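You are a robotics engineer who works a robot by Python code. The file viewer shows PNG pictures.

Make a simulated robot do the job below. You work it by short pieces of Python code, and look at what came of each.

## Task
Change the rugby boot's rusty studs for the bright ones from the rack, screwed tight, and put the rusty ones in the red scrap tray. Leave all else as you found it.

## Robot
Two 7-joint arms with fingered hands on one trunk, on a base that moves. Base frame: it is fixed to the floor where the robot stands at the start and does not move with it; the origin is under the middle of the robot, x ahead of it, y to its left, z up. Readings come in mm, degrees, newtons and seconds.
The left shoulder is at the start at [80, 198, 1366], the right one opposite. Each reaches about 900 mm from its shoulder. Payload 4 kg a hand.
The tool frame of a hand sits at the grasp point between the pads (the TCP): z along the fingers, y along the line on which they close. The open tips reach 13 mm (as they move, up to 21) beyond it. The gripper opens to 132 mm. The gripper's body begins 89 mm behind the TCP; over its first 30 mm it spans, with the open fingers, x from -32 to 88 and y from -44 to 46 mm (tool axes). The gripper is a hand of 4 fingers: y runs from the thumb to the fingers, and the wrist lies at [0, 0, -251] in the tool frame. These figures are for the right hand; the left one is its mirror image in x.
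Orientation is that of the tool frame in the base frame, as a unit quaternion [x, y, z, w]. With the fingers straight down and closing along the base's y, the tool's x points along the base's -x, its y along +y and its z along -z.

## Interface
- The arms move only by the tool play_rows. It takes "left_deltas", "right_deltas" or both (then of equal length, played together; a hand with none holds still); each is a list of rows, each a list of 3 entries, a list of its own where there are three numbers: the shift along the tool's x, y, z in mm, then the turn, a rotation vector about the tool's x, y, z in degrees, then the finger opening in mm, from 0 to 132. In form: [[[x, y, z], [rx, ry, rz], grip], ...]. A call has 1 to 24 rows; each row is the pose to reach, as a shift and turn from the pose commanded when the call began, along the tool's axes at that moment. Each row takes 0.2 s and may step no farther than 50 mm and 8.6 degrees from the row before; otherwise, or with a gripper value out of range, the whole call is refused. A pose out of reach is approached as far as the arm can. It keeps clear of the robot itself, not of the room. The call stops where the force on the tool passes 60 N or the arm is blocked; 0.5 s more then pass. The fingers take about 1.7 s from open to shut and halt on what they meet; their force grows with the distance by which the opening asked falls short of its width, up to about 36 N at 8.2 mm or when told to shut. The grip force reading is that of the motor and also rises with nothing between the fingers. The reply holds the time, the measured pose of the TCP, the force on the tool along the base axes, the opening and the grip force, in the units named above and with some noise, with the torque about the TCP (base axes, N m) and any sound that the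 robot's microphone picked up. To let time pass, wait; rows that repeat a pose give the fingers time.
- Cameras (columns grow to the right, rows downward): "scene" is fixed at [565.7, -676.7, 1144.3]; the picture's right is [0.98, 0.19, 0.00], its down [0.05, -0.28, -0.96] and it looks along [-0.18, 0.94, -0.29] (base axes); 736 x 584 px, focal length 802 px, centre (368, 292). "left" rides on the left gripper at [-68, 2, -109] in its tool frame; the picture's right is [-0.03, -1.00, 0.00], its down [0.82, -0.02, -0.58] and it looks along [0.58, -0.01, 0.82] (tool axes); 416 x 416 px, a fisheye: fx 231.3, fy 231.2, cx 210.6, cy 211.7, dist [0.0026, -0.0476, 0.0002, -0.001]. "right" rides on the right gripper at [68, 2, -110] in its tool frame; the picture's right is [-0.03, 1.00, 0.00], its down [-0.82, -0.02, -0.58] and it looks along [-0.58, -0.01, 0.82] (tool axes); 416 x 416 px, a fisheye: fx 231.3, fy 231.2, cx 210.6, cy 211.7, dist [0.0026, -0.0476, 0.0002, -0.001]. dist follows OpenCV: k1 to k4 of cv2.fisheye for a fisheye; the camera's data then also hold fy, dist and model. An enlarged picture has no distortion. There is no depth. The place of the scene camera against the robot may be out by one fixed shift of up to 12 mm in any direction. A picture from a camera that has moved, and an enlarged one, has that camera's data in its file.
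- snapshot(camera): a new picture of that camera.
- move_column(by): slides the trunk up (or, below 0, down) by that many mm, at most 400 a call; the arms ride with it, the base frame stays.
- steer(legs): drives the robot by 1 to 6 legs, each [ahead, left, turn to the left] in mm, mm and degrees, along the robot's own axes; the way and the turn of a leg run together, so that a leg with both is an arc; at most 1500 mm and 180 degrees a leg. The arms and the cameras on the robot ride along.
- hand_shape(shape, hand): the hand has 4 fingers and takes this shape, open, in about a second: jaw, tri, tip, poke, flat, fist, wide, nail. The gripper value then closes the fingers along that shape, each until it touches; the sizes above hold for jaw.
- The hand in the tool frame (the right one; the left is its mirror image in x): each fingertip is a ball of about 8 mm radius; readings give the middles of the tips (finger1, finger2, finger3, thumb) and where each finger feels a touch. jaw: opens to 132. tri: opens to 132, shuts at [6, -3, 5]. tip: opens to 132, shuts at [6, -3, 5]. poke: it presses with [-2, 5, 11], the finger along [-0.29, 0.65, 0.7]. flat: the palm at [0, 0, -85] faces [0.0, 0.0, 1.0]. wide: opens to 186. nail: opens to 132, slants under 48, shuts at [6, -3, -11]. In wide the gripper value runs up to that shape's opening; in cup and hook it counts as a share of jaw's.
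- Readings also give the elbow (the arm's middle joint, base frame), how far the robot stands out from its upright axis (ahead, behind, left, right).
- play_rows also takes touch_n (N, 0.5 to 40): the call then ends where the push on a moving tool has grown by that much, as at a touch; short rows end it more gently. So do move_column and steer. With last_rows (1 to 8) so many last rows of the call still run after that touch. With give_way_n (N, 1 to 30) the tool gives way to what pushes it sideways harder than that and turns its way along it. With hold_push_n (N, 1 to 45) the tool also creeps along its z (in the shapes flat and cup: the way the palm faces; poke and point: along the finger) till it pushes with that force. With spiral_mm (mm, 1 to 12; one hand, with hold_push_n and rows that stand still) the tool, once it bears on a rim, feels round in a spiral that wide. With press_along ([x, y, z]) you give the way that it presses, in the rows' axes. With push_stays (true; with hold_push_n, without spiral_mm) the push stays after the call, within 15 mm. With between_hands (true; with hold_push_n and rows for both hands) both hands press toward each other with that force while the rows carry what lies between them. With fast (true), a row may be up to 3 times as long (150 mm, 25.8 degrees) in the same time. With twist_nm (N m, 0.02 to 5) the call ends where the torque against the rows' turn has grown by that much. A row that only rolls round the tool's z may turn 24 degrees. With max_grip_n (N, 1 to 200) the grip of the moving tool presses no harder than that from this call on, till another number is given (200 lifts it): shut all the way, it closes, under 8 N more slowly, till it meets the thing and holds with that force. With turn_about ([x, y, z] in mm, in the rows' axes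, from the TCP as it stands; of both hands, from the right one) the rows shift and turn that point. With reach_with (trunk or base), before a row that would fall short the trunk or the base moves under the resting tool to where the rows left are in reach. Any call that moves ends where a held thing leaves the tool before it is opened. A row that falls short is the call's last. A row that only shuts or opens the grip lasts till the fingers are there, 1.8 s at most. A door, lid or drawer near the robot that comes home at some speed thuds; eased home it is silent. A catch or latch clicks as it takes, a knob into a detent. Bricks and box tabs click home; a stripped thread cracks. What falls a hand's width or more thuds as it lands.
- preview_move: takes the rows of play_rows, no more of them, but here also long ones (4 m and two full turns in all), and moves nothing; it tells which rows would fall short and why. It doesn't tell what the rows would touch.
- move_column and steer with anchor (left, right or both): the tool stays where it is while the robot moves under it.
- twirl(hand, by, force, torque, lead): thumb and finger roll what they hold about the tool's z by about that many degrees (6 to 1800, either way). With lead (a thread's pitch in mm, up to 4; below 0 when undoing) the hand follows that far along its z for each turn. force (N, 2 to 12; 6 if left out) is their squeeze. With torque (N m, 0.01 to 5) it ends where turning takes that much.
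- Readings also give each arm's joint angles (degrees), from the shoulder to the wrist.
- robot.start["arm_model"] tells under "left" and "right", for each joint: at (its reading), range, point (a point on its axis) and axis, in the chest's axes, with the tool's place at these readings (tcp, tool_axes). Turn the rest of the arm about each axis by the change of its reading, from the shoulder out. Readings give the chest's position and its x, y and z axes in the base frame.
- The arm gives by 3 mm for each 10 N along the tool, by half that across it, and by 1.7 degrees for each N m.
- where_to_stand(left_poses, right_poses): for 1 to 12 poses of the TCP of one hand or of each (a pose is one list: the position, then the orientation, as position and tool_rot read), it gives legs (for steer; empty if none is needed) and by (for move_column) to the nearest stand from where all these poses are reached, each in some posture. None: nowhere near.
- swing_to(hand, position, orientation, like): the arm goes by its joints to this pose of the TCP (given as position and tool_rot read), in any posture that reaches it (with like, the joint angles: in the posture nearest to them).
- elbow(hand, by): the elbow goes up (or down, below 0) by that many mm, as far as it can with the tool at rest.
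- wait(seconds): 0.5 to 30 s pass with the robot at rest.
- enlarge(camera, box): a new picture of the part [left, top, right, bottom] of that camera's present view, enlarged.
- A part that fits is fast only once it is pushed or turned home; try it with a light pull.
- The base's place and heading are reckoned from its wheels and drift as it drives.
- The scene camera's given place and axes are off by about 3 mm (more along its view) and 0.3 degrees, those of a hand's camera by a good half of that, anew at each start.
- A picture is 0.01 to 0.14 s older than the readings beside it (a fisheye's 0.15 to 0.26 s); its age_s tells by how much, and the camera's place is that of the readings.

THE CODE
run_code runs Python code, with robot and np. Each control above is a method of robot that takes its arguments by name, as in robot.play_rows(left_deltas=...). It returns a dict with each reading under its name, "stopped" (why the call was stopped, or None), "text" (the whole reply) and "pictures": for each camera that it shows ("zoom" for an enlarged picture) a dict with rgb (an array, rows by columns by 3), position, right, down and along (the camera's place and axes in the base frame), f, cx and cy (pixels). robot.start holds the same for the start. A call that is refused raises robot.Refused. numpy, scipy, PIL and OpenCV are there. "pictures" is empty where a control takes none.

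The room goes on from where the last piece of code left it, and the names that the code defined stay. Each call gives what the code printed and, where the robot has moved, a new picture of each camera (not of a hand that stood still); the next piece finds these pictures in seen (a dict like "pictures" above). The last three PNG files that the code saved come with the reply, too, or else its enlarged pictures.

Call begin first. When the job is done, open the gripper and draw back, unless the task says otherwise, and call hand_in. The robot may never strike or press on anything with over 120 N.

Request:
begin()

```text
The code runs in /workdir/runs/start0.
time_s: 0.0
left_position: [325.8, 213.3, 976.6]
left_tool_rot: [0.0, 1.0, 0.0, 0.0]
left_ft_force: [0.4, 0.2, -0.5]
left_torque: [-0.01, 0.0, -0.01]
left_gripper_width: 131.8
left_finger_force: 0.1
left_shape: jaw
left_fingertips: [[-18.1, 74.1, 4.4], [17.9, 73.5, 4.3], [18.0, -74.2, 5.2], [-17.8, -74.4, 5.4]]
left_joint angles: [3.6, -66.7, 89.6, 87.1, 55.5, -142.1, 141.9]
left_elbow: [21.8, 192.8, 1159.0]
right_position: [626.9, -130.1, 1078.0]
right_tool_rot: [0.0, 1.0, 0.0, 0.0]
right_ft_force: [0.1, 0.2, 0.1]
right_torque: [-0.02, -0.02, -0.02]
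right_gripper_width: 132.0
right_finger_force: 0.1
right_shape: jaw
right_fingertips: [[17.6, 73.7, 4.7], [-17.9, 74.4, 5.2], [-18.6, -73.8, 4.4], [17.8, -74.4, 4.9]]
right_joint angles: [-7.0, 32.7, 43.1, 42.4, 105.6, 164.1, 22.7]
right_elbow: [340.5, -164.6, 1218.3]
trunk travel left (down, up): [-775.0, 65.0]
robot x, y, heading: [-0.7, 0.5, -0.1]
stands out: [685.0, 275.0, 297.0, 275.0]
chest position: [1.9, 1.0, 1364.8]
chest axes: [[1.0, 0.0, -0.002], [0.0, 1.0, -0.0002], [0.002, 0.0002, 1.0]]
at 0 s; pictures: scene, right, left
```

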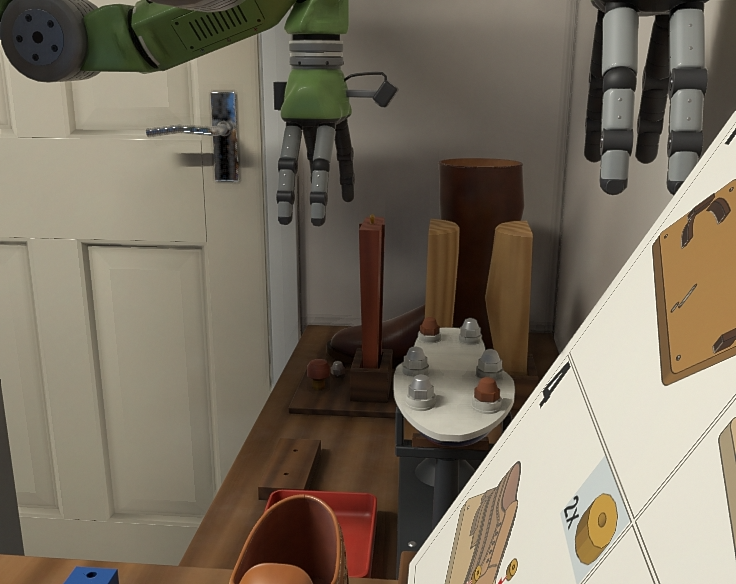

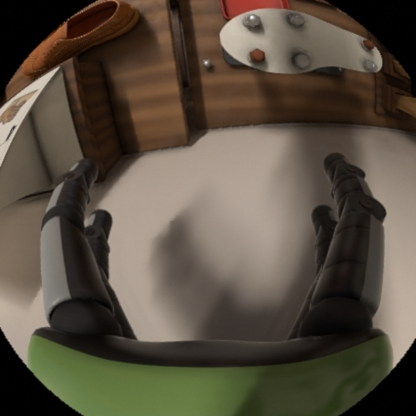

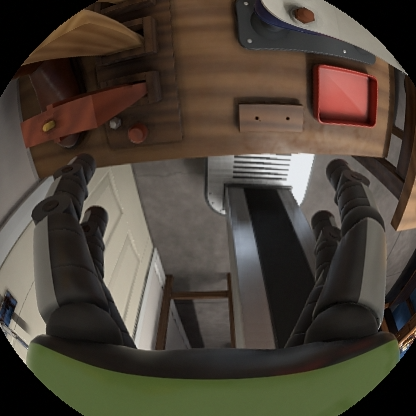

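```python
print(robot.start.keys())
print(robot.start['arm_model'])
for k,p in robot.start['pictures'].items():
    print(k,{a:b for a,b in p.items() if a!='rgb'})
r=robot.enlarge(camera='scene',box=[370,290,540,460])
r=robot.enlarge(camera='scene',box=[250,190,470,440])
r=robot.enlarge(camera='scene',box=[230,400,430,584])
```

```text
dict_keys(['stopped', 'text', 'time_s', 'left_position', 'left_tool_rot', 'left_ft_force', 'left_torque', 'left_gripper_width', 'left_finger_force', 'left_shape', 'left_fingertips', 'left_joint angles', 'left_elbow', 'right_position', 'right_tool_rot', 'right_ft_force', 'right_torque', 'right_gripper_width', 'right_finger_force', 'right_shape', 'right_fingertips', 'right_joint angles', 'right_elbow', 'trunk travel left (down, up)', 'robot x, y, heading', 'stands out', 'chest position', 'chest axes', 'pictures', 'arm_model'])
{'left': {'at': [3.6, -66.71, 89.64, 87.11, 55.47, -142.05, 141.86], 'range': [[-107.0, 107.0], [-66.0, 124.0], [-26.0, 95.0], [2.0, 147.0], [-164.0, 164.0], [-164.0, 164.0], [-172.0, 172.0]], 'point': [[77.1, 197.2, 100.4], [77.3, 197.2, 0.3], [-76.5, 187.6, -66.4], [22.1, 193.8, -206.8], [126.0, 200.3, -207.0], [320.4, 212.6, -135.5], [320.7, 212.6, -205.5]], 'axis': [[-0.002, -0.0002, 1.0], [0.0629, -0.998, -0.0001], [0.0629, -0.998, -0.0001], [0.0629, -0.998, -0.0001], [-0.9369, -0.059, -0.3445], [-0.683, -0.5349, 0.4973], [-0.0036, -0.0008, 1.0]], 'slides': [False, False, False, False, False, False, False], 'tcp': [321.3, 212.8, -386.9], 'tool_axes': [[-1.0, 0.0004, -0.0036], [0.0004, 1.0, 0.0008], [0.0036, 0.0008, -1.0]]}, 'right': {'at': [-7.02, 32.69, 43.09, 42.38, 105.65, 164.05, 22.67], 'range': [[-107.0, 107.0], [-66.0, 124.0], [-26.0, 95.0], [2.0, 147.0], [-164.0, 164.0], [-164.0, 164.0], [-172.0, 172.0]],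 'point': [[77.1, -197.8, 100.3], [77.3, -197.8, 0.3], [167.6, -186.7, -140.9], [338.0, -165.7, -146.9], [440.2, -153.1, -132.3], [621.6, -130.8, -34.0], [621.8, -130.8, -104.0]], 'axis': [[0.002, 0.0002, -1.0], [0.1222, -0.9925, 0.0], [0.1222, -0.9925, 0.0], [0.1222, -0.9925, 0.0], [0.874, 0.1076, 0.4738], [0.8008, 0.3339, -0.4973], [0.0034, 0.0004, -1.0]], 'slides': [False, False, False, False, False, False, False], 'tcp': [622.4, -130.7, -285.4], 'tool_axes': [[-1.0, 0.0001, -0.0034], [0.0001, 1.0, 0.0004], [0.0034, 0.0004, -1.0]]}}
scene {'position': array([ 565.7, -676.7, 1144.3]), 'right': array([0.9818, 0.1898, 0.    ]), 'down': array([ 0.0549, -0.2838, -0.9573]), 'along': array([-0.1817,  0.9399, -0.2891]), 'f': 802.3, 'cx': 368.0, 'cy': 292.0, 'age_s': 0.078}
right {'position': array([ 558.5, -129.2, 1186.2]), 'right': array([ 2.540e-02,  9.997e-01, -1.000e-04]), 'down': array([ 0.8167, -0.0207,  0.5766]), 'along': array([ 0.5764, -0.0148, -0.817 ]), 'f': 231.3, 'cx': 210.6, 'cy': 211.7, 'fy': 231.2, 'dist': array([ 0.0026, -0.0476,  0.0002, -0.001 ]), 'model': 'fisheye', 'age_s': 0.16}
left {'position': array([ 393.2,  214.6, 1086.3]), 'right': array([ 0.0237, -0.9997, -0.001 ]), 'down': array([-0.8152, -0.02  ,  0.5788]), 'along': array([-0.5787, -0.0129, -0.8155]), 'f': 231.3, 'cx': 210.6, 'cy': 211.7, 'fy': 231.2, 'dist': array([ 0.0026, -0.0476,  0.0002, -0.001 ]), 'model': 'fisheye', 'age_s': 0.246}
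at 0 s; pictures: 002_zoom.png, 003_zoom.png, 004_zoom.png
```

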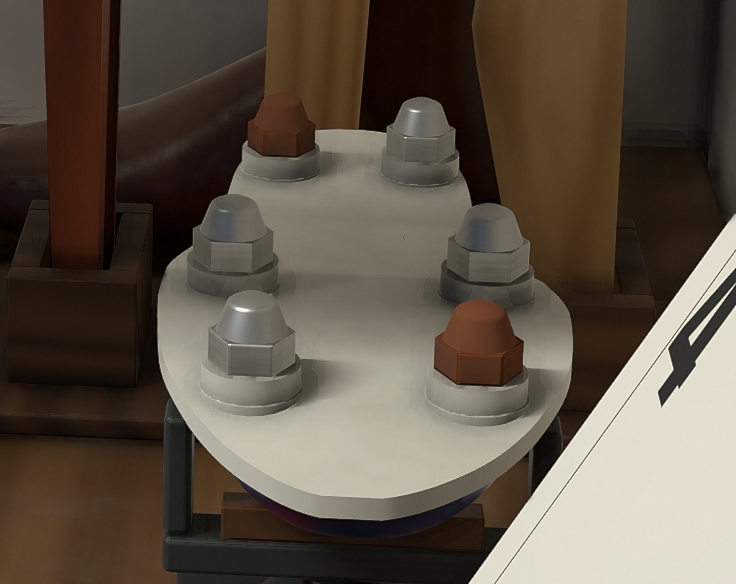

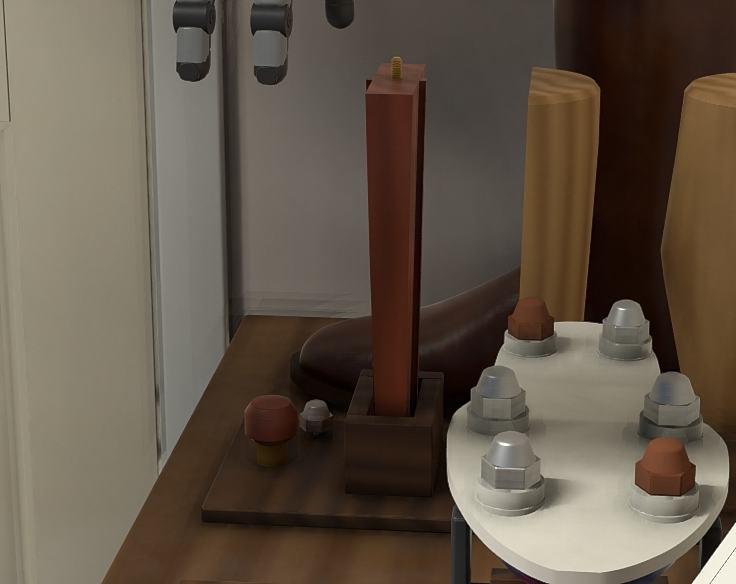

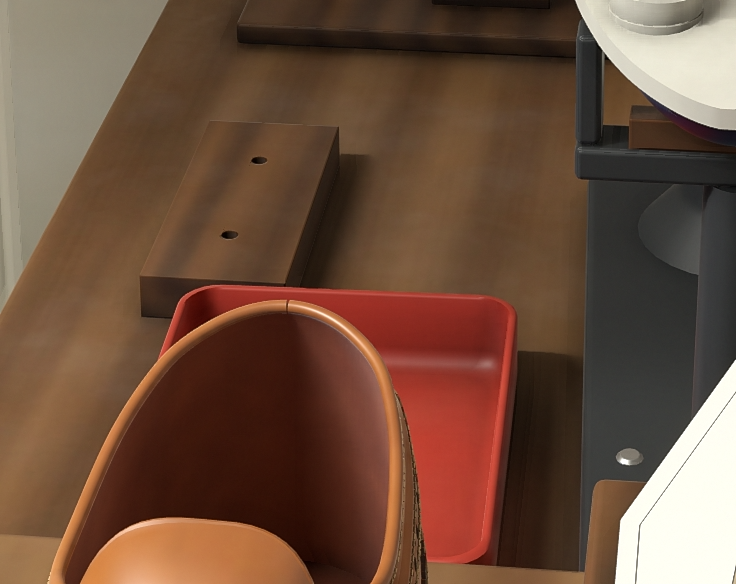

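```python
r=robot.enlarge(camera='right',box=[150,0,290,120])
r=robot.enlarge(camera='left',box=[60,60,200,180])
r=robot.enlarge(camera='left',box=[220,0,400,160])
```

```text
at 0 s; pictures: 005_zoom.png, 006_zoom.png, 007_zoom.png
```

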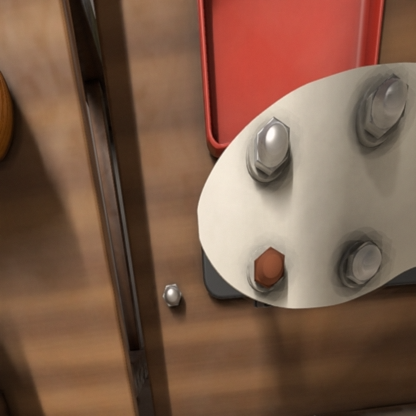

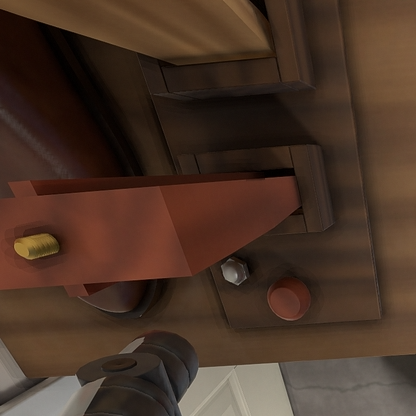

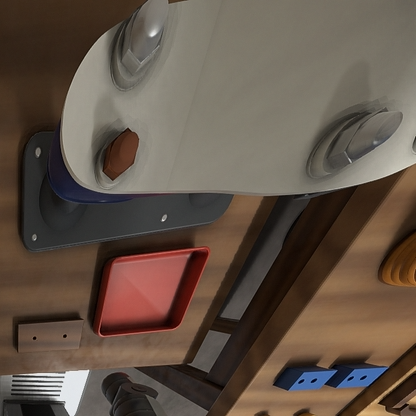

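```python
import numpy as np, cv2, math
from PIL import Image
from scipy.spatial.transform import Rotation as R
np.set_printoptions(precision=1,suppress=True,linewidth=150)
def ray(p,u,v):
    fx=p['f']; fy=p.get('fy',fx)
    x=(u-p['cx'])/fx; y=(v-p['cy'])/fy
    if p.get('model')=='fisheye':
        td=math.hypot(x,y); k=p['dist']; t=td
        for i in range(30):
            f=t*(1+k[0]*t**2+k[1]*t**4+k[2]*t**6+k[3]*t**8)-td
            df=1+3*k[0]*t**2+5*k[1]*t**4+7*k[2]*t**6+9*k[3]*t**8
            t-=f/df
        s=math.sin(t)/max(td,1e-9)
        d=np.array([x*s,y*s,math.cos(t)])
    else:
        d=np.array([x,y,1.]); d/=np.linalg.norm(d)
    w=d[0]*np.array(p['right'])+d[1]*np.array(p['down'])+d[2]*np.array(p['along'])
    return np.array(p['position'],float),w/np.linalg.norm(w)
def proj(p,P):
    q=np.array(P,float)-np.array(p['position'])
    c=np.array([q@p['right'],q@p['down'],q@p['along']])
    fx=p['f']; fy=p.get('fy',fx)
    if p.get('model')=='fisheye':
        r=math.hypot(c[0],c[1]); t=math.atan2(r,c[2]); k=p['dist']
        td=t*(1+k[0]*t**2+k[1]*t**4+k[2]*t**6+k[3]*t**8)
        return np.array([p['cx']+fx*td*c[0]/r,p['cy']+fy*td*c[1]/r])
    return np.array([p['cx']+fx*c[0]/c[2],p['cy']+fy*c[1]/c[2]])
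def tri(*obs):
    A=np.zeros((3,3));b=np.zeros(3);rs=[]
    for p,u,v in obs:
        o,d=ray(p,u,v); M=np.eye(3)-np.outer(d,d); A+=M; b+=M@o; rs.append((o,M))
    X=np.linalg.solve(A,b)
    return X,np.array([np.linalg.norm(M@(X-o)) for o,M in rs])
def onz(p,u,v,z):
    o,d=ray(p,u,v); return o+d*(z-o[2])/d[2]
S0=robot.start['pictures']
sc,rc,lc=S0['scene'],S0['right'],S0['left']
print('front rusty',tri((sc,488,381),(rc,257,55)))
print('front bright',tri((sc,419,379),(rc,253,19)))
print('mid bright far',tri((sc,489,353),(rc,302,61)))
print('mid bright near',tri((sc,415,350),(rc,297,19)))
print('heel rusty',tri((sc,429,321),(rc,369,44),(lc,305,15)))
print('rack hole1',tri((sc,300,450),(lc,257,118)))
print('rack hole2',tri((sc,292,474),(lc,286,118)))
print('loose1',tri((sc,337,364),(lc,115,124)))
print('knob',tri((sc,318,363),(lc,138,134)))
print(r['pictures'].keys(), {a:b for a,b in r['pictures']['zoom'].items() if a!='rgb'})
```

```text
front rusty (array([541.8, -72.4, 889.7]), array([5.4, 5.4]))
front bright (array([488. , -76.1, 889.1]), array([4., 4.]))
mid bright far (array([541.1, -13.6, 891.2]), array([3.9, 3.9]))
mid bright near (array([477.3, -19.2, 892.1]), array([3.5, 3.5]))
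heel rusty (array([470.3, 125.7, 866.9]), array([6.3, 4.7, 2.5]))
rack hole1 (array([320.8, 136. , 698. ]), array([6.9, 6.9]))
rack hole2 (array([325.9,  84.2, 696.1]), array([7.1, 7.1]))
loose1 (array([311.5, 379.1, 708.2]), array([4.3, 4.3]))
knob (array([295.7, 331.5, 727.6]), array([4.2, 4.2]))
dict_keys(['zoom']) {'position': array([ 393.2,  214.6, 1086.3]), 'right': array([ 0., -1., -0.]), 'down': array([-0.8, -0. ,  0.6]), 'along': array([-0.6, -0. , -0.8]), 'f': 197.8, 'cx': -8.4, 'cy': 424.0, 'age_s': 0.246}
at 0 s; pictures: none, as the robot has not moved
```

```python
ST={'r':robot.start}
def upd(r):
    if 'left_position' in r: ST['r']=r
    return r
def pose(h):
    r=ST['r']; return np.array(r[h+'_position'],float),R.from_quat(r[h+'_tool_rot'])
DOWN=R.from_quat([0,1,0,0])
def ori(yaw=0,tilt=None):
    o=R.from_euler('z',yaw,degrees=True)*DOWN
    if tilt is not None: o=R.from_rotvec(np.radians(tilt))*o
    return o
GR={'left':132,'right':132}
def mkrows(h,p=None,o=None,g=None,step=40,astep=7.5,n=None,hold=0):
    p0,o0=pose(h)
    if p is None:p=p0
    if o is None:o=o0
    if g is None:g=GR[h]
    d=o0.inv().apply(np.array(p,float)-p0); rv=np.degrees((o0.inv()*o).as_rotvec())
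    if n is None: n=max(1,int(np.ceil(max(np.linalg.norm(d)/step,np.linalg.norm(rv)/astep))))
    rows=[[(d*i/n).tolist(),(rv*i/n).tolist(),float(g)] for i in range(1,n+1)]
    return rows+[rows[-1]]*hold
def rep(r,h):
    print(h,'t',r['time_s'],'stop',r['stopped'],'p',r[h+'_position'],'q',r[h+'_tool_rot'],'F',r[h+'_ft_force'],'T',r[h+'_torque'],'w',r[h+'_gripper_width'],'ff',r[h+'_finger_force'])
def goto(h,p=None,o=None,g=None,step=40,astep=7.5,hold=0,quiet=False,**kw):
    p0,o0=pose(h)
    if p is None:p=p0
    if o is None:o=o0
    while True:
        rows=mkrows(h,p,o,g,step,astep,hold=hold)
        more=len(rows)>24
        r=upd(robot.play_rows(**{h+'_deltas':rows[:24]},**kw))
        if g is not None: GR[h]=g
        if r['stopped'] or not more: break
    if not quiet: rep(r,h)
    return r
def prev(h,p=None,o=None):
    r=robot.preview_move(**{h+'_deltas':mkrows(h,p,o,step=40)[:24]}); print(r['text']); return r
def snap(c): return robot.snapshot(camera=c)['pictures'][c]
def zoom(c,box): return robot.enlarge(camera=c,box=[int(b) for b in box])['pictures']['zoom']
def save(p,name,s=1):
    a=p['rgb'] if isinstance(p,dict) else p
    im=Image.fromarray(np.asarray(a).astype(np.uint8))
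    if s!=1: im=im.resize((int(im.width*s),int(im.height*s)),Image.LANCZOS)
    im.save(name)
for uv in [(200,128),(260,125),(340,125),(207,64),(188,140),(170,5)]:
    print('R',uv,onz(rc,*uv,690))
for uv in [(100,165),(200,157),(300,152),(380,150),(313,66),(377,78),(375,125),(317,122),(239,105),(303,131),(182,142)]:
    print('L',uv,onz(lc,*uv,690))
```

```text
R (200, 128) [ 685.7 -155.5  690. ]
R (260, 125) [679.2 -24.3 690. ]
R (340, 125) [662.7 177.6 690. ]
R (207, 64) [ 544.  -136.2  690. ]
R (188, 140) [ 712.5 -183.4  690. ]
R (170, 5) [ 391.1 -207.8  690. ]
L (100, 165) [221.4 432.7 690. ]
L (200, 157) [234.2 230.6 690. ]
L (300, 152) [254.8  42.3 690. ]
L (380, 150) [ 287.1 -159.2  690. ]
L (313, 66) [423.6  39.6 690. ]
L (377, 78) [ 445.9 -114.4  690. ]
L (375, 125) [ 339.9 -126.   690. ]
L (317, 122) [318.4  18.1 690. ]
L (239, 105) [333.4 165.8 690. ]
L (303, 131) [297.   43.8 690. ]
L (182, 142) [263.2 263.  690. ]
at 0 s; pictures: none, as the robot has not moved
```

```python
z=zoom('scene',[305,340,365,400])
z=zoom('right',[187,44,227,84])
z=zoom('left',[95,104,155,154])
```

```text
at 0 s; pictures: 008_zoom.png, 009_zoom.png, 010_zoom.png
```

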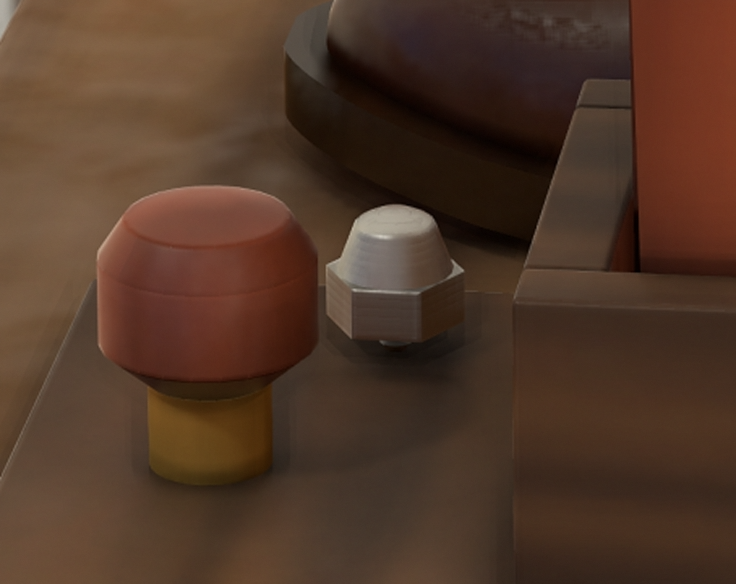

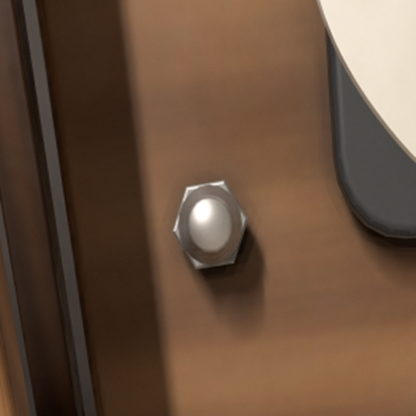

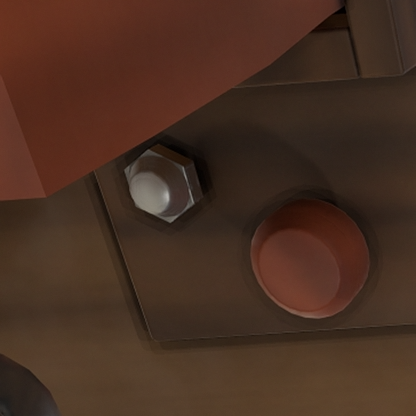

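```python
z=zoom('scene',[40,520,160,584])
z=zoom('left',[340,100,416,260])
z=zoom('scene',[400,100,736,584])
```

```text
at 0 s; pictures: 011_zoom.png, 012_zoom.png, 013_zoom.png
```

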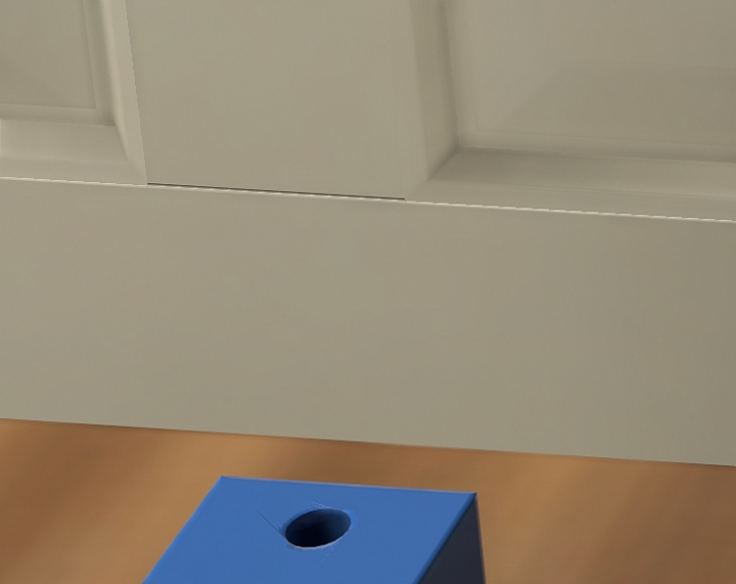

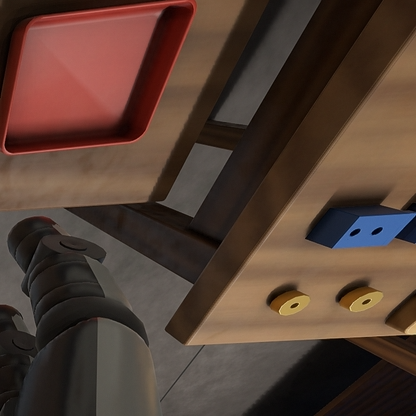

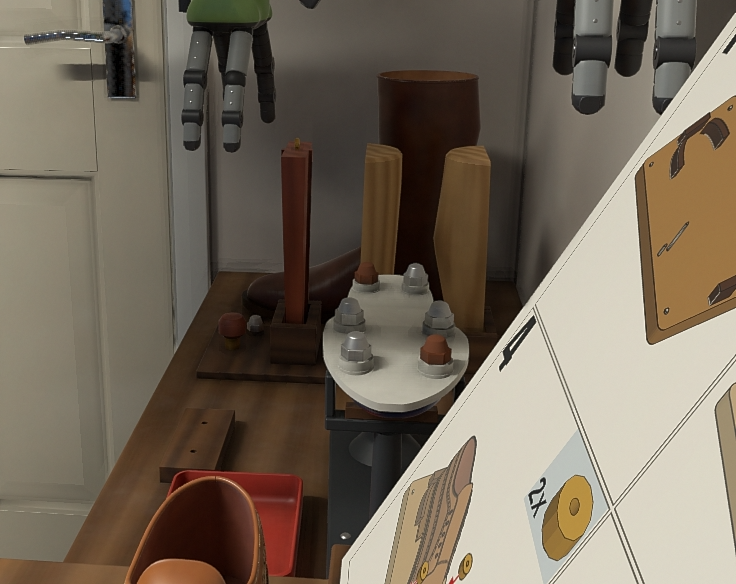

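```python
r=goto('right',[470,-130,1060])
A1=r['pictures']
r=goto('left',[380,260,1080])
A2=r['pictures']
print(r['left_joint angles'],r['right_joint angles'],r['left_elbow'],r['right_elbow'])
```

```text
right t 1.4 stop None p [472.1, -130.0, 1057.1] q [0.0, 1.0, 0.0, 0.002] F [0.3, 0.2, -0.2] T [0.0, 0.02, 0.03] w 132.0 ff 0.1
left t 2.7 stop None p [335.3, 224.0, 999.6] q [0.0, 1.0, 0.0, -0.001] F [-0.5, 0.2, -0.8] T [-0.01, 0.02, 0.02] w 131.8 ff 0.0
[5.7, -65.3, 94.0, 84.2, 60.7, -148.6, 144.9] [-9.7, -21.3, 94.4, 45.4, 104.9, 164.8, 24.7] [40.9, 193.8, 1167.8] [187.4, -176.3, 1194.5]
at 3 s; pictures: scene, right, left
```

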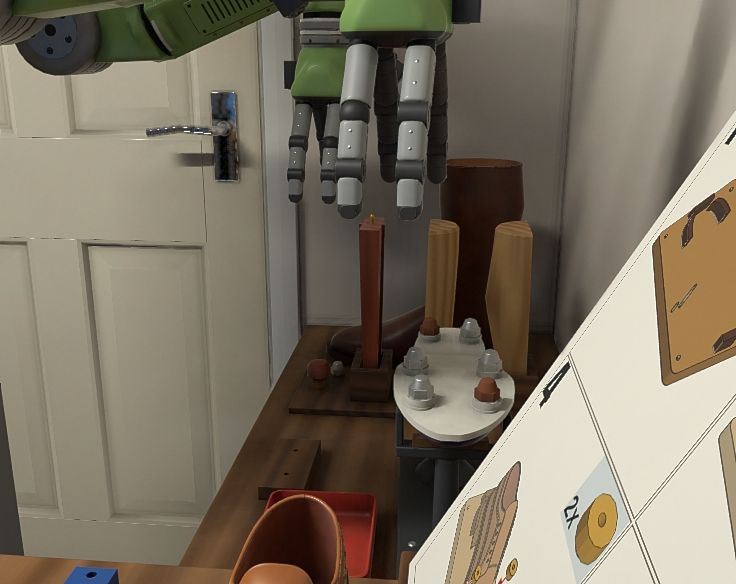

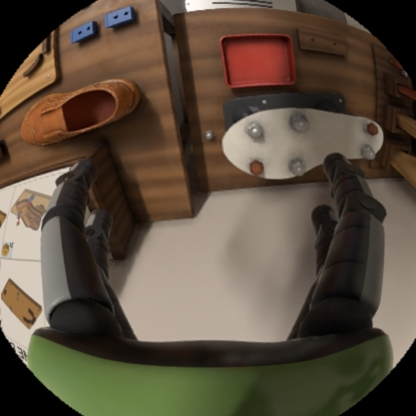

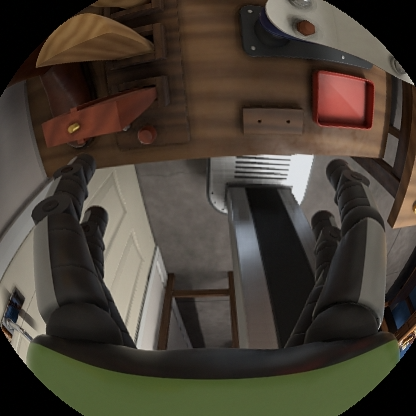

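```python
Z1=zoom('right',[195,100,325,200])
Z2=zoom('right',[335,100,405,170])
Z3=zoom('right',[210,10,360,110])
```

```text
at 3 s; pictures: 017_zoom.png, 018_zoom.png, 019_zoom.png
```

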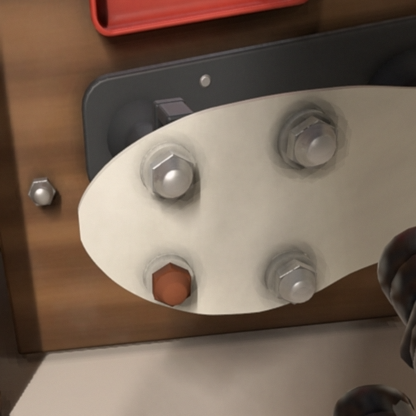

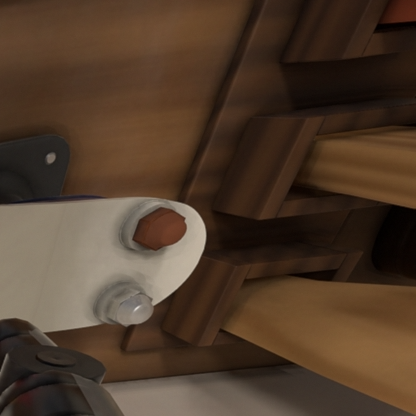

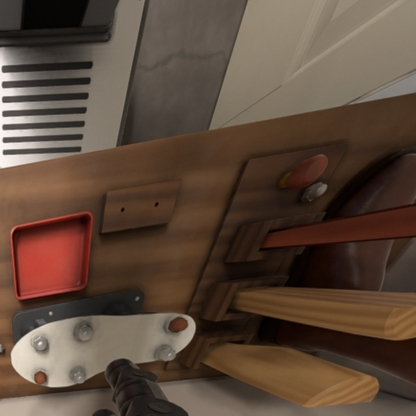

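```python
r=upd(robot.hand_shape(shape='tip',hand='right')); print(r['text'])
for g in (60,30,15,0):
    r=goto('right',g=g,quiet=True); print(g,r['right_gripper_width'],r['right_fingertips'],r['right_finger_force'])
    if g==15: save(r['pictures']['right'],'a.png',2); save(r['pictures']['scene'],'b.png')
r=goto('right',g=30)
```

```text
time_s: 3.6
left_position: [335.3, 224.0, 999.7]
left_tool_rot: [0.0, 1.0, 0.0, -0.001]
left_ft_force: [-0.2, 0.1, -0.1]
left_torque: [-0.03, 0.0, 0.0]
left_gripper_width: 131.8
left_finger_force: 0.0
left_shape: jaw
left_fingertips: [[-18.1, 74.1, 4.4], [17.9, 73.5, 4.3], [18.0, -74.2, 5.2], [-17.8, -74.4, 5.4]]
left_joint angles: [5.7, -65.3, 94.1, 84.2, 60.7, -148.6, 144.9]
left_elbow: [40.9, 193.8, 1167.8]
right_position: [471.9, -130.1, 1057.1]
right_tool_rot: [0.0, 1.0, 0.0, 0.001]
right_ft_force: [-0.4, 0.7, -0.1]
right_torque: [0.01, 0.01, 0.01]
right_gripper_width: 132.0
right_finger_force: 0.1
right_shape: tip
right_fingertips: [[17.6, 73.7, 4.7], [-17.9, 74.4, 5.2], [-18.6, -73.8, 4.4], [17.8, -74.4, 4.9]]
right_joint angles: [-9.7, -21.3, 94.5, 45.4, 104.8, 164.8, 24.7]
right_elbow: [190.3, -177.7, 1196.0]
trunk travel left (down, up): [-775.0, 65.0]
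robot x, y, heading: [-0.7, 0.5, -0.1]
stands out: [530.0, 275.0, 307.0, 276.0]
chest position: [1.9, -0.0, 1365.6]
chest axes: [[1.0, 0.0, -0.0013], [0.0, 1.0, -0.0002], [0.0013, 0.0002, 1.0]]
60 59.4 [[17.9, 37.6, 6.0], [-18.1, 38.2, 5.2], [-18.6, -37.9, 6.0], [18.1, -38.7, 5.1]] 0.2
30 28.4 [[17.8, 21.3, 4.5], [-18.2, 21.4, 4.7], [-17.9, -20.4, 5.9], [18.4, -21.7, 4.5]] 0.1
15 15.1 [[18.2, 15.4, 5.5], [-17.7, 16.7, 5.1], [-18.5, -16.4, 5.3], [17.2, -14.8, 4.2]] 0.0
Traceback (most recent call last):
  File "code9", line 4, in <module>
    if g==15: save(r['pictures']['right'],'a.png',2); save(r['pictures']['scene'],'b.png')
                   ~~~~~~~~~~~~~^^^^^^^^^
KeyError: 'right'
at 8 s; pictures: scene, right
```

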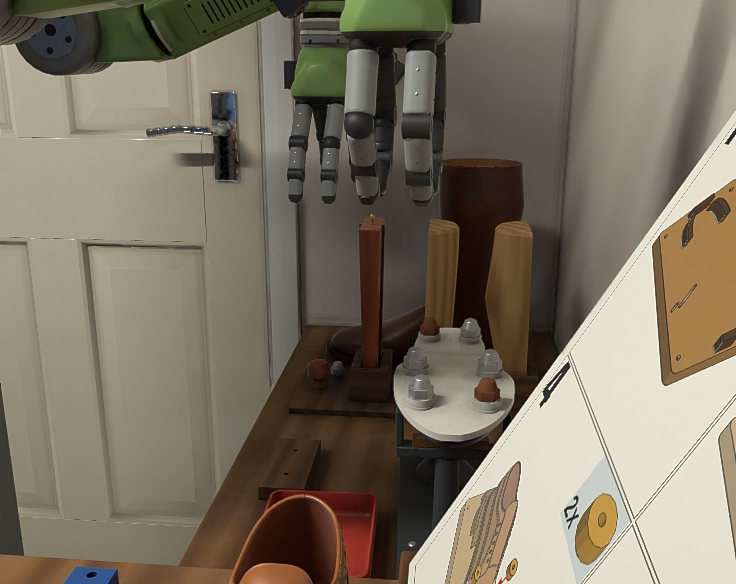

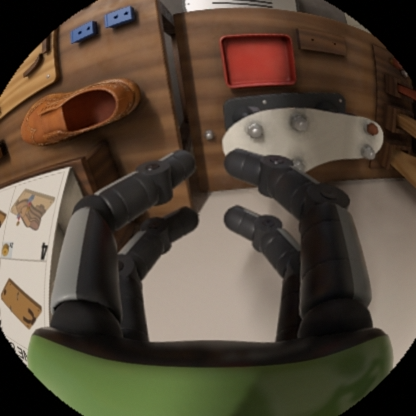

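```python
for g in (8,0):
    r=goto('right',g=g,quiet=True,hold=2); print(g,r['right_gripper_width'],r['right_fingertips'],r['right_finger_force'])
save(snap('right'),'a.png',2)
r=upd(robot.hand_shape(shape='nail',hand='right')); print(r['right_gripper_width'],r['right_fingertips'])
for g in (60,40,30,22,15,8,0):
    r=goto('right',g=g,quiet=True,hold=2); print(g,r['right_gripper_width'],r['right_fingertips'],r['right_finger_force'])
    if g==15: save(snap('right'),'b.png',2)
```

```text
8 7.6 [[17.9, 12.5, 4.9], [-18.3, 12.1, 5.1], [-18.0, -11.6, 4.8], [18.3, -11.7, 4.7]] 0.1
0 0.0 [[17.9, 5.3, 3.9], [-17.9, 4.6, 3.7], [-17.0, -3.9, 3.6], [17.6, -3.7, 3.2]] 35.7
125.2 [[18.2, 69.9, 7.1], [-18.1, 70.6, 7.3], [-17.4, -70.6, 6.3], [18.0, -70.8, 6.7]]
60 59.6 [[17.3, 35.7, -3.7], [-18.0, 36.6, -3.0], [-17.6, -36.1, -2.6], [17.7, -37.0, -2.1]] 0.0
40 38.5 [[18.0, 27.8, -10.3], [-17.6, 27.7, -10.2], [-18.3, -28.3, -11.6], [18.1, -27.8, -9.7]] 0.2
30 28.1 [[18.3, 22.9, -11.0], [-17.5, 23.1, -11.0], [-18.5, -23.1, -11.9], [18.1, -23.0, -10.4]] 0.1
22 19.7 [[18.7, 18.8, -10.2], [-18.0, 18.9, -11.1], [-17.9, -18.8, -10.9], [17.5, -18.4, -9.9]] 0.1
15 13.5 [[17.5, 15.1, -10.6], [-18.2, 15.1, -11.3], [-18.7, -14.8, -10.8], [17.8, -16.4, -11.7]] 0.2
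8 7.0 [[18.0, 12.4, -10.9], [-17.6, 10.6, -11.1], [-17.5, -10.8, -11.4], [17.3, -11.2, -11.5]] 0.0
0 0.0 [[17.5, 5.8, -12.9], [-17.8, 5.1, -12.0], [-18.0, -5.2, -11.5], [18.6, -4.2, -11.6]] 35.6
at 22 s; pictures: scene, right, a.png, b.png
```

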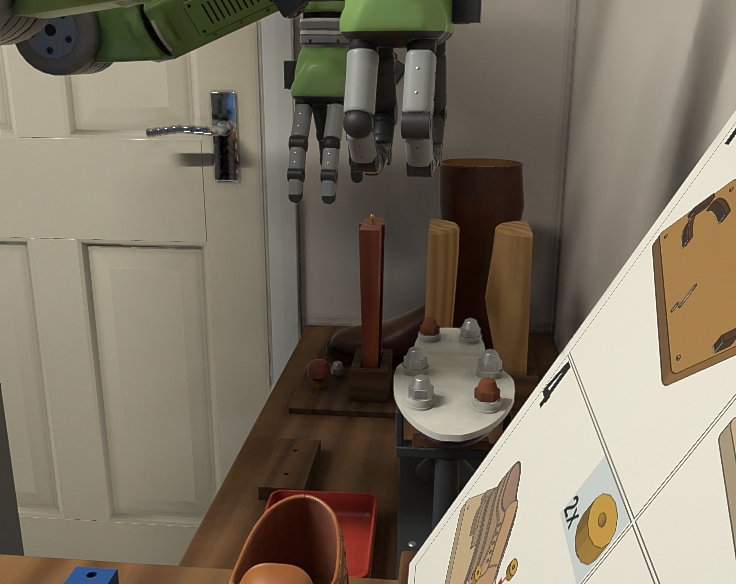

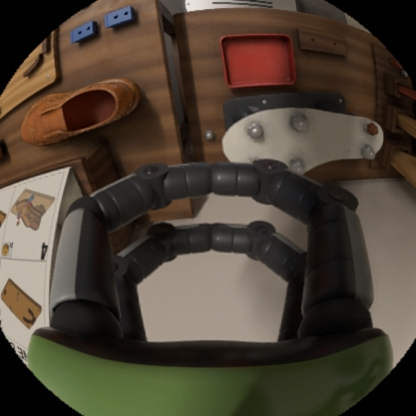

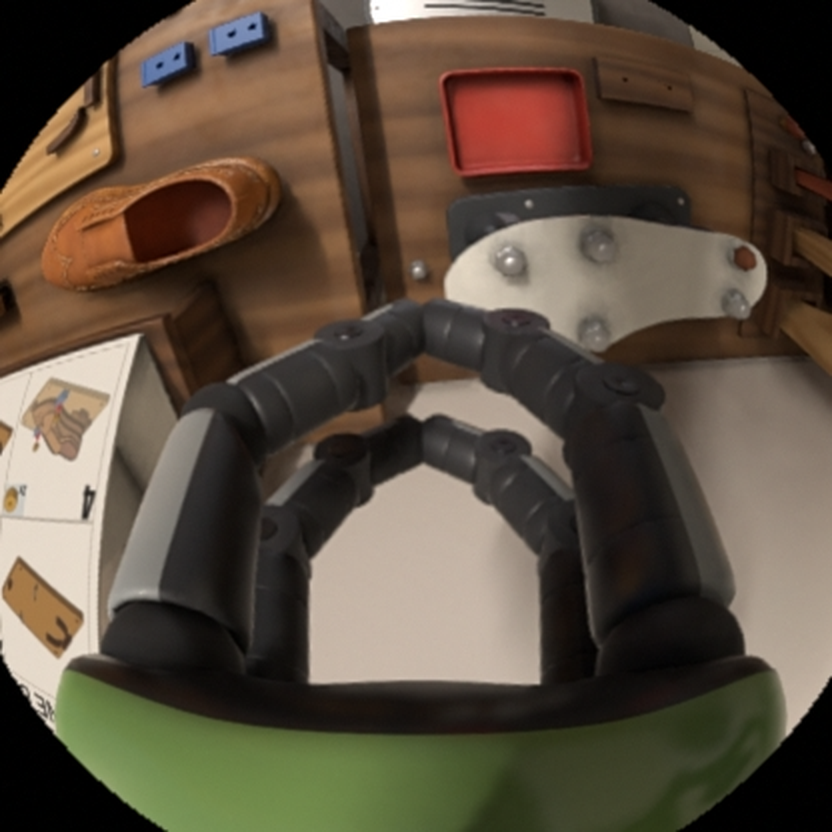

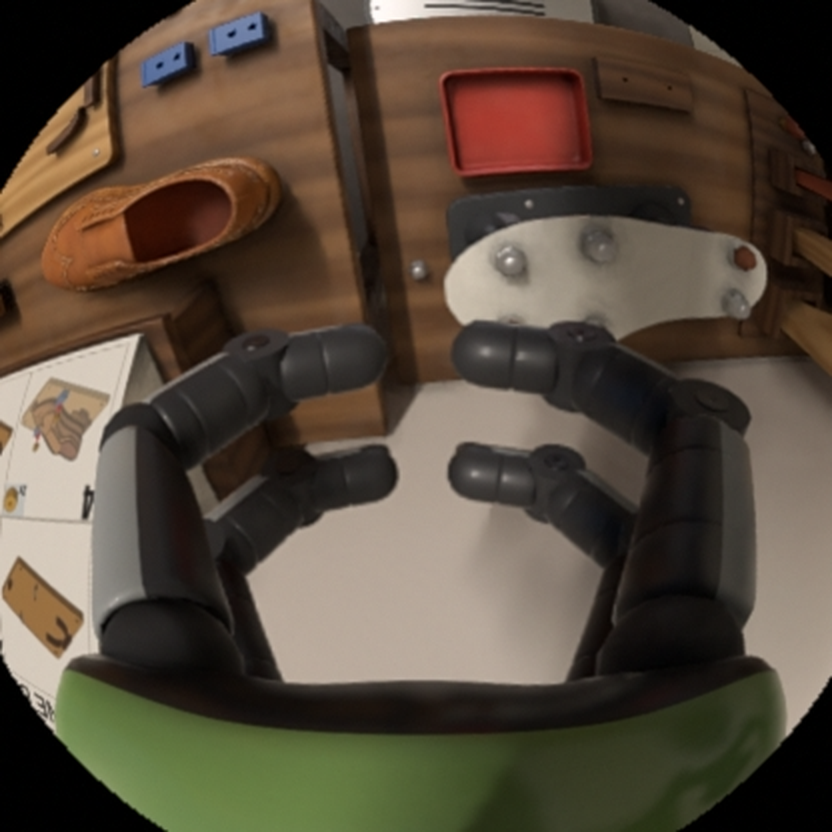

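```python
r=upd(robot.hand_shape(shape='tip',hand='right')); GR['right']=132
r=upd(robot.move_column(by=50)); rep(r,'right'); rep(r,'left'); print(r['trunk travel left (down, up)'])
r=goto('right',[470,-130,1000],ori(0),g=100)
print(r['right_joint angles'])
B1=snap('right'); B1z=zoom('right',[170,60,340,230]); B1h=zoom('right',[340,100,416,176])
save(B1z,'a.png',2); save(B1h,'b.png',2)
```

```text
right t 24.4 stop None p [473.4, -131.7, 1107.1] q [0.0, 1.0, 0.0, 0.001] F [-0.3, 0.5, 0.3] T [-0.02, -0.01, 0.03] w 131.6 ff 0.0
left t 24.4 stop None p [335.4, 223.1, 1050.6] q [0.0, 1.0, 0.0, -0.001] F [-0.3, -0.9, 0.0] T [-0.01, 0.0, -0.01] w 131.8 ff 0.1
[-825.0, 15.0]
right t 26.1 stop None p [468.3, -127.5, 1000.6] q [0.0, 1.0, 0.0, 0.001] F [0.3, 0.2, -1.2] T [0.0, -0.01, 0.02] w 96.4 ff 0.2
[-10.3, -22.1, 75.7, 56.8, 124.2, 142.3, 44.6]
at 26 s; pictures: scene, right, left, a.png, b.png
```

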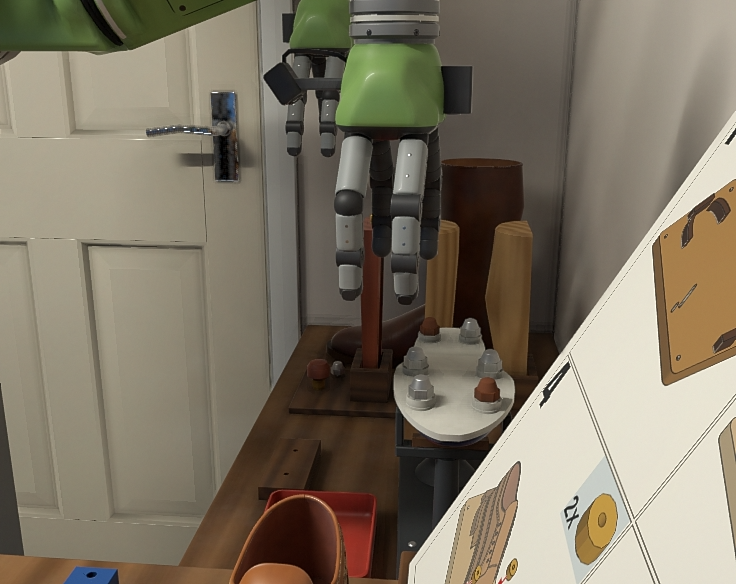

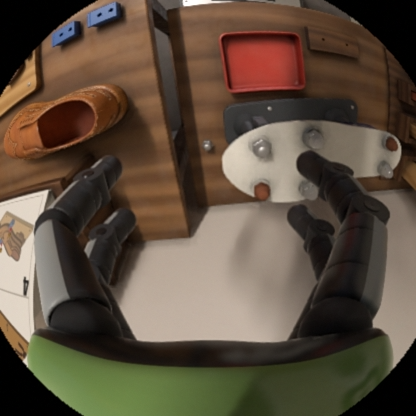

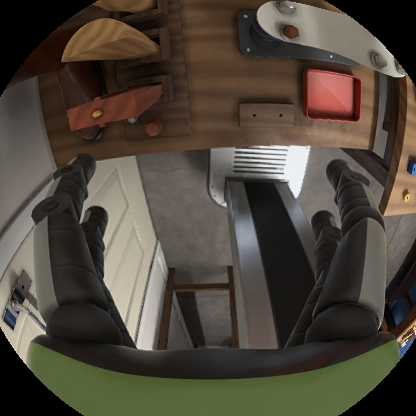

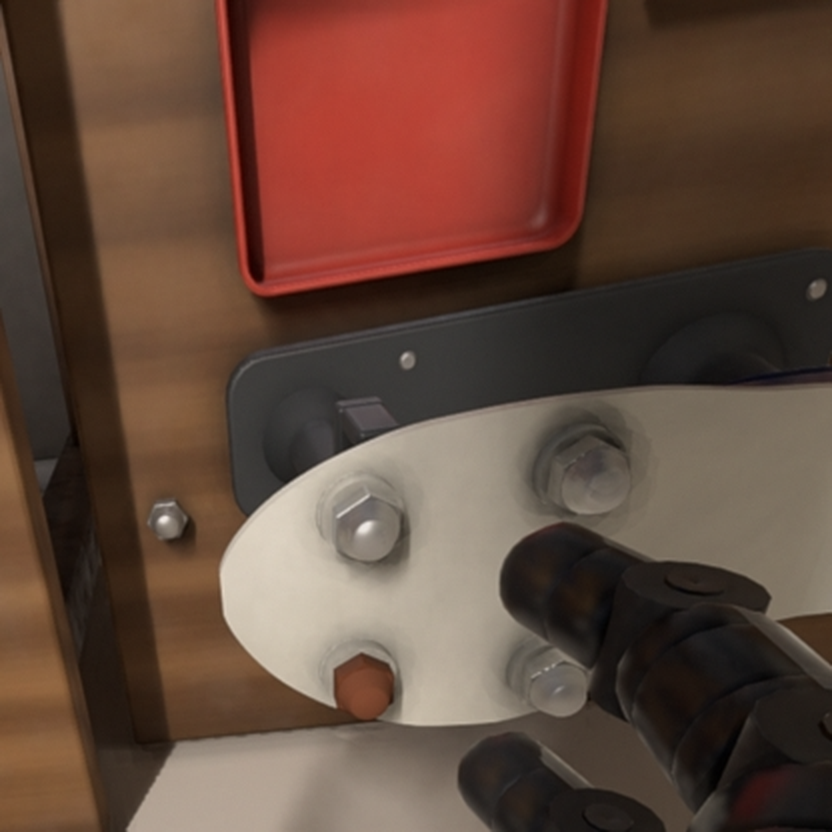

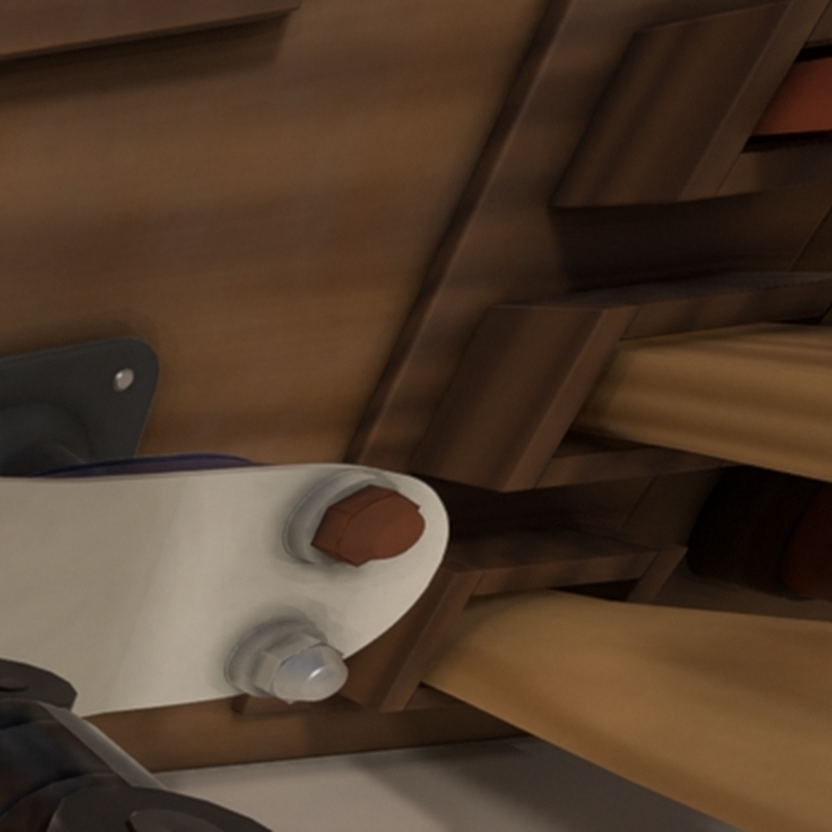

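```python
def fine(h,p,o,g=None,tol=0.4,n=3,**kw):
    r=goto(h,p,o,g,quiet=True,**kw)
    for i in range(n):
        if r['stopped']: break
        p0,o0=pose(h)
        if np.linalg.norm(p0-p)<tol and np.degrees((o0.inv()*o).magnitude())<0.3: break
        r=goto(h,p,o,g,quiet=True,**kw)
    rep(r,h); return r
def at(P,o,off): # TCP place so that tool point off lies at P
    return np.array(P,float)-o.apply(off)
def zat(c,P,half=35):
    p=snap(c); u,v=proj(p,P)
    W,H=(736,584) if c=='scene' else (416,416)
    u=min(max(u,half),W-half); v=min(max(v,half),H-half)
    return zoom(c,[u-half,v-half,u+half,v+half])
def mosaic(L,name,cols=2,s=1):
    A=[np.asarray(x['rgb'] if isinstance(x,dict) else x) for x in L]
    h=max(a.shape[0] for a in A); w=max(a.shape[1] for a in A)
    rows=(len(A)+cols-1)//cols
    M=np.zeros((rows*h,cols*w,3),np.uint8)
    for i,a in enumerate(A): M[(i//cols)*h:(i//cols)*h+a.shape[0],(i%cols)*w:(i%cols)*w+a.shape[1]]=a
    save(M,name,s)
Xf,e=tri((B1z,368/2,693/2),(Z1,174,288),(rc,257,55)); print(Xf,e)
V=[]
for yaw in (0,-60,60,150):
    o=ori(yaw)
    r=fine('right',at([Xf[0],Xf[1],890],o,[18,0,55]),o,g=80)
    print(r['right_joint angles'])
    V.append((yaw,pose('right'),zat('right',Xf),snap('right')))
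mosaic([v[2] for v in V],'a.png'); mosaic([v[3] for v in V],'b.png')
```

```text
[535.9 -70.  885.5] [0.6 1.  1.5]
right t 30.1 stop None p [553.5, -67.9, 944.4] q [0.001, 1.0, 0.004, 0.0] F [-0.4, -0.4, 0.1] T [-0.04, 0.0, 0.0] w 79.7 ff 0.0
[-15.0, 7.7, 48.2, 44.9, 136.3, 125.4, 61.1]
right t 33.7 stop None p [545.7, -86.1, 944.3] q [0.499, 0.866, -0.002, 0.0] F [-0.5, -0.5, -0.4] T [0.03, -0.01, -0.01] w 79.7 ff 0.0
[-13.5, 7.6, 41.7, 54.9, 131.8, 131.5, 115.3]
right t 39.3 stop None p [545.1, -55.1, 944.3] q [-0.499, 0.867, 0.0, 0.0] F [0.1, -0.6, 0.6] T [0.03, 0.01, -0.04] w 79.7 ff 0.0
[-17.0, 5.2, 52.9, 40.4, 138.1, 121.8, 5.3]
right t 43.7 stop None p [521.9, -60.8, 946.9] q [0.966, -0.257, -0.001, 0.0] F [-0.1, -0.3, -0.2] T [0.05, -0.01, 0.04] w 79.7 ff 0.1
[-17.1, -4.5, 67.3, 33.5, 139.9, 118.9, -83.3]
at 44 s; pictures: scene, right, a.png, b.png
```

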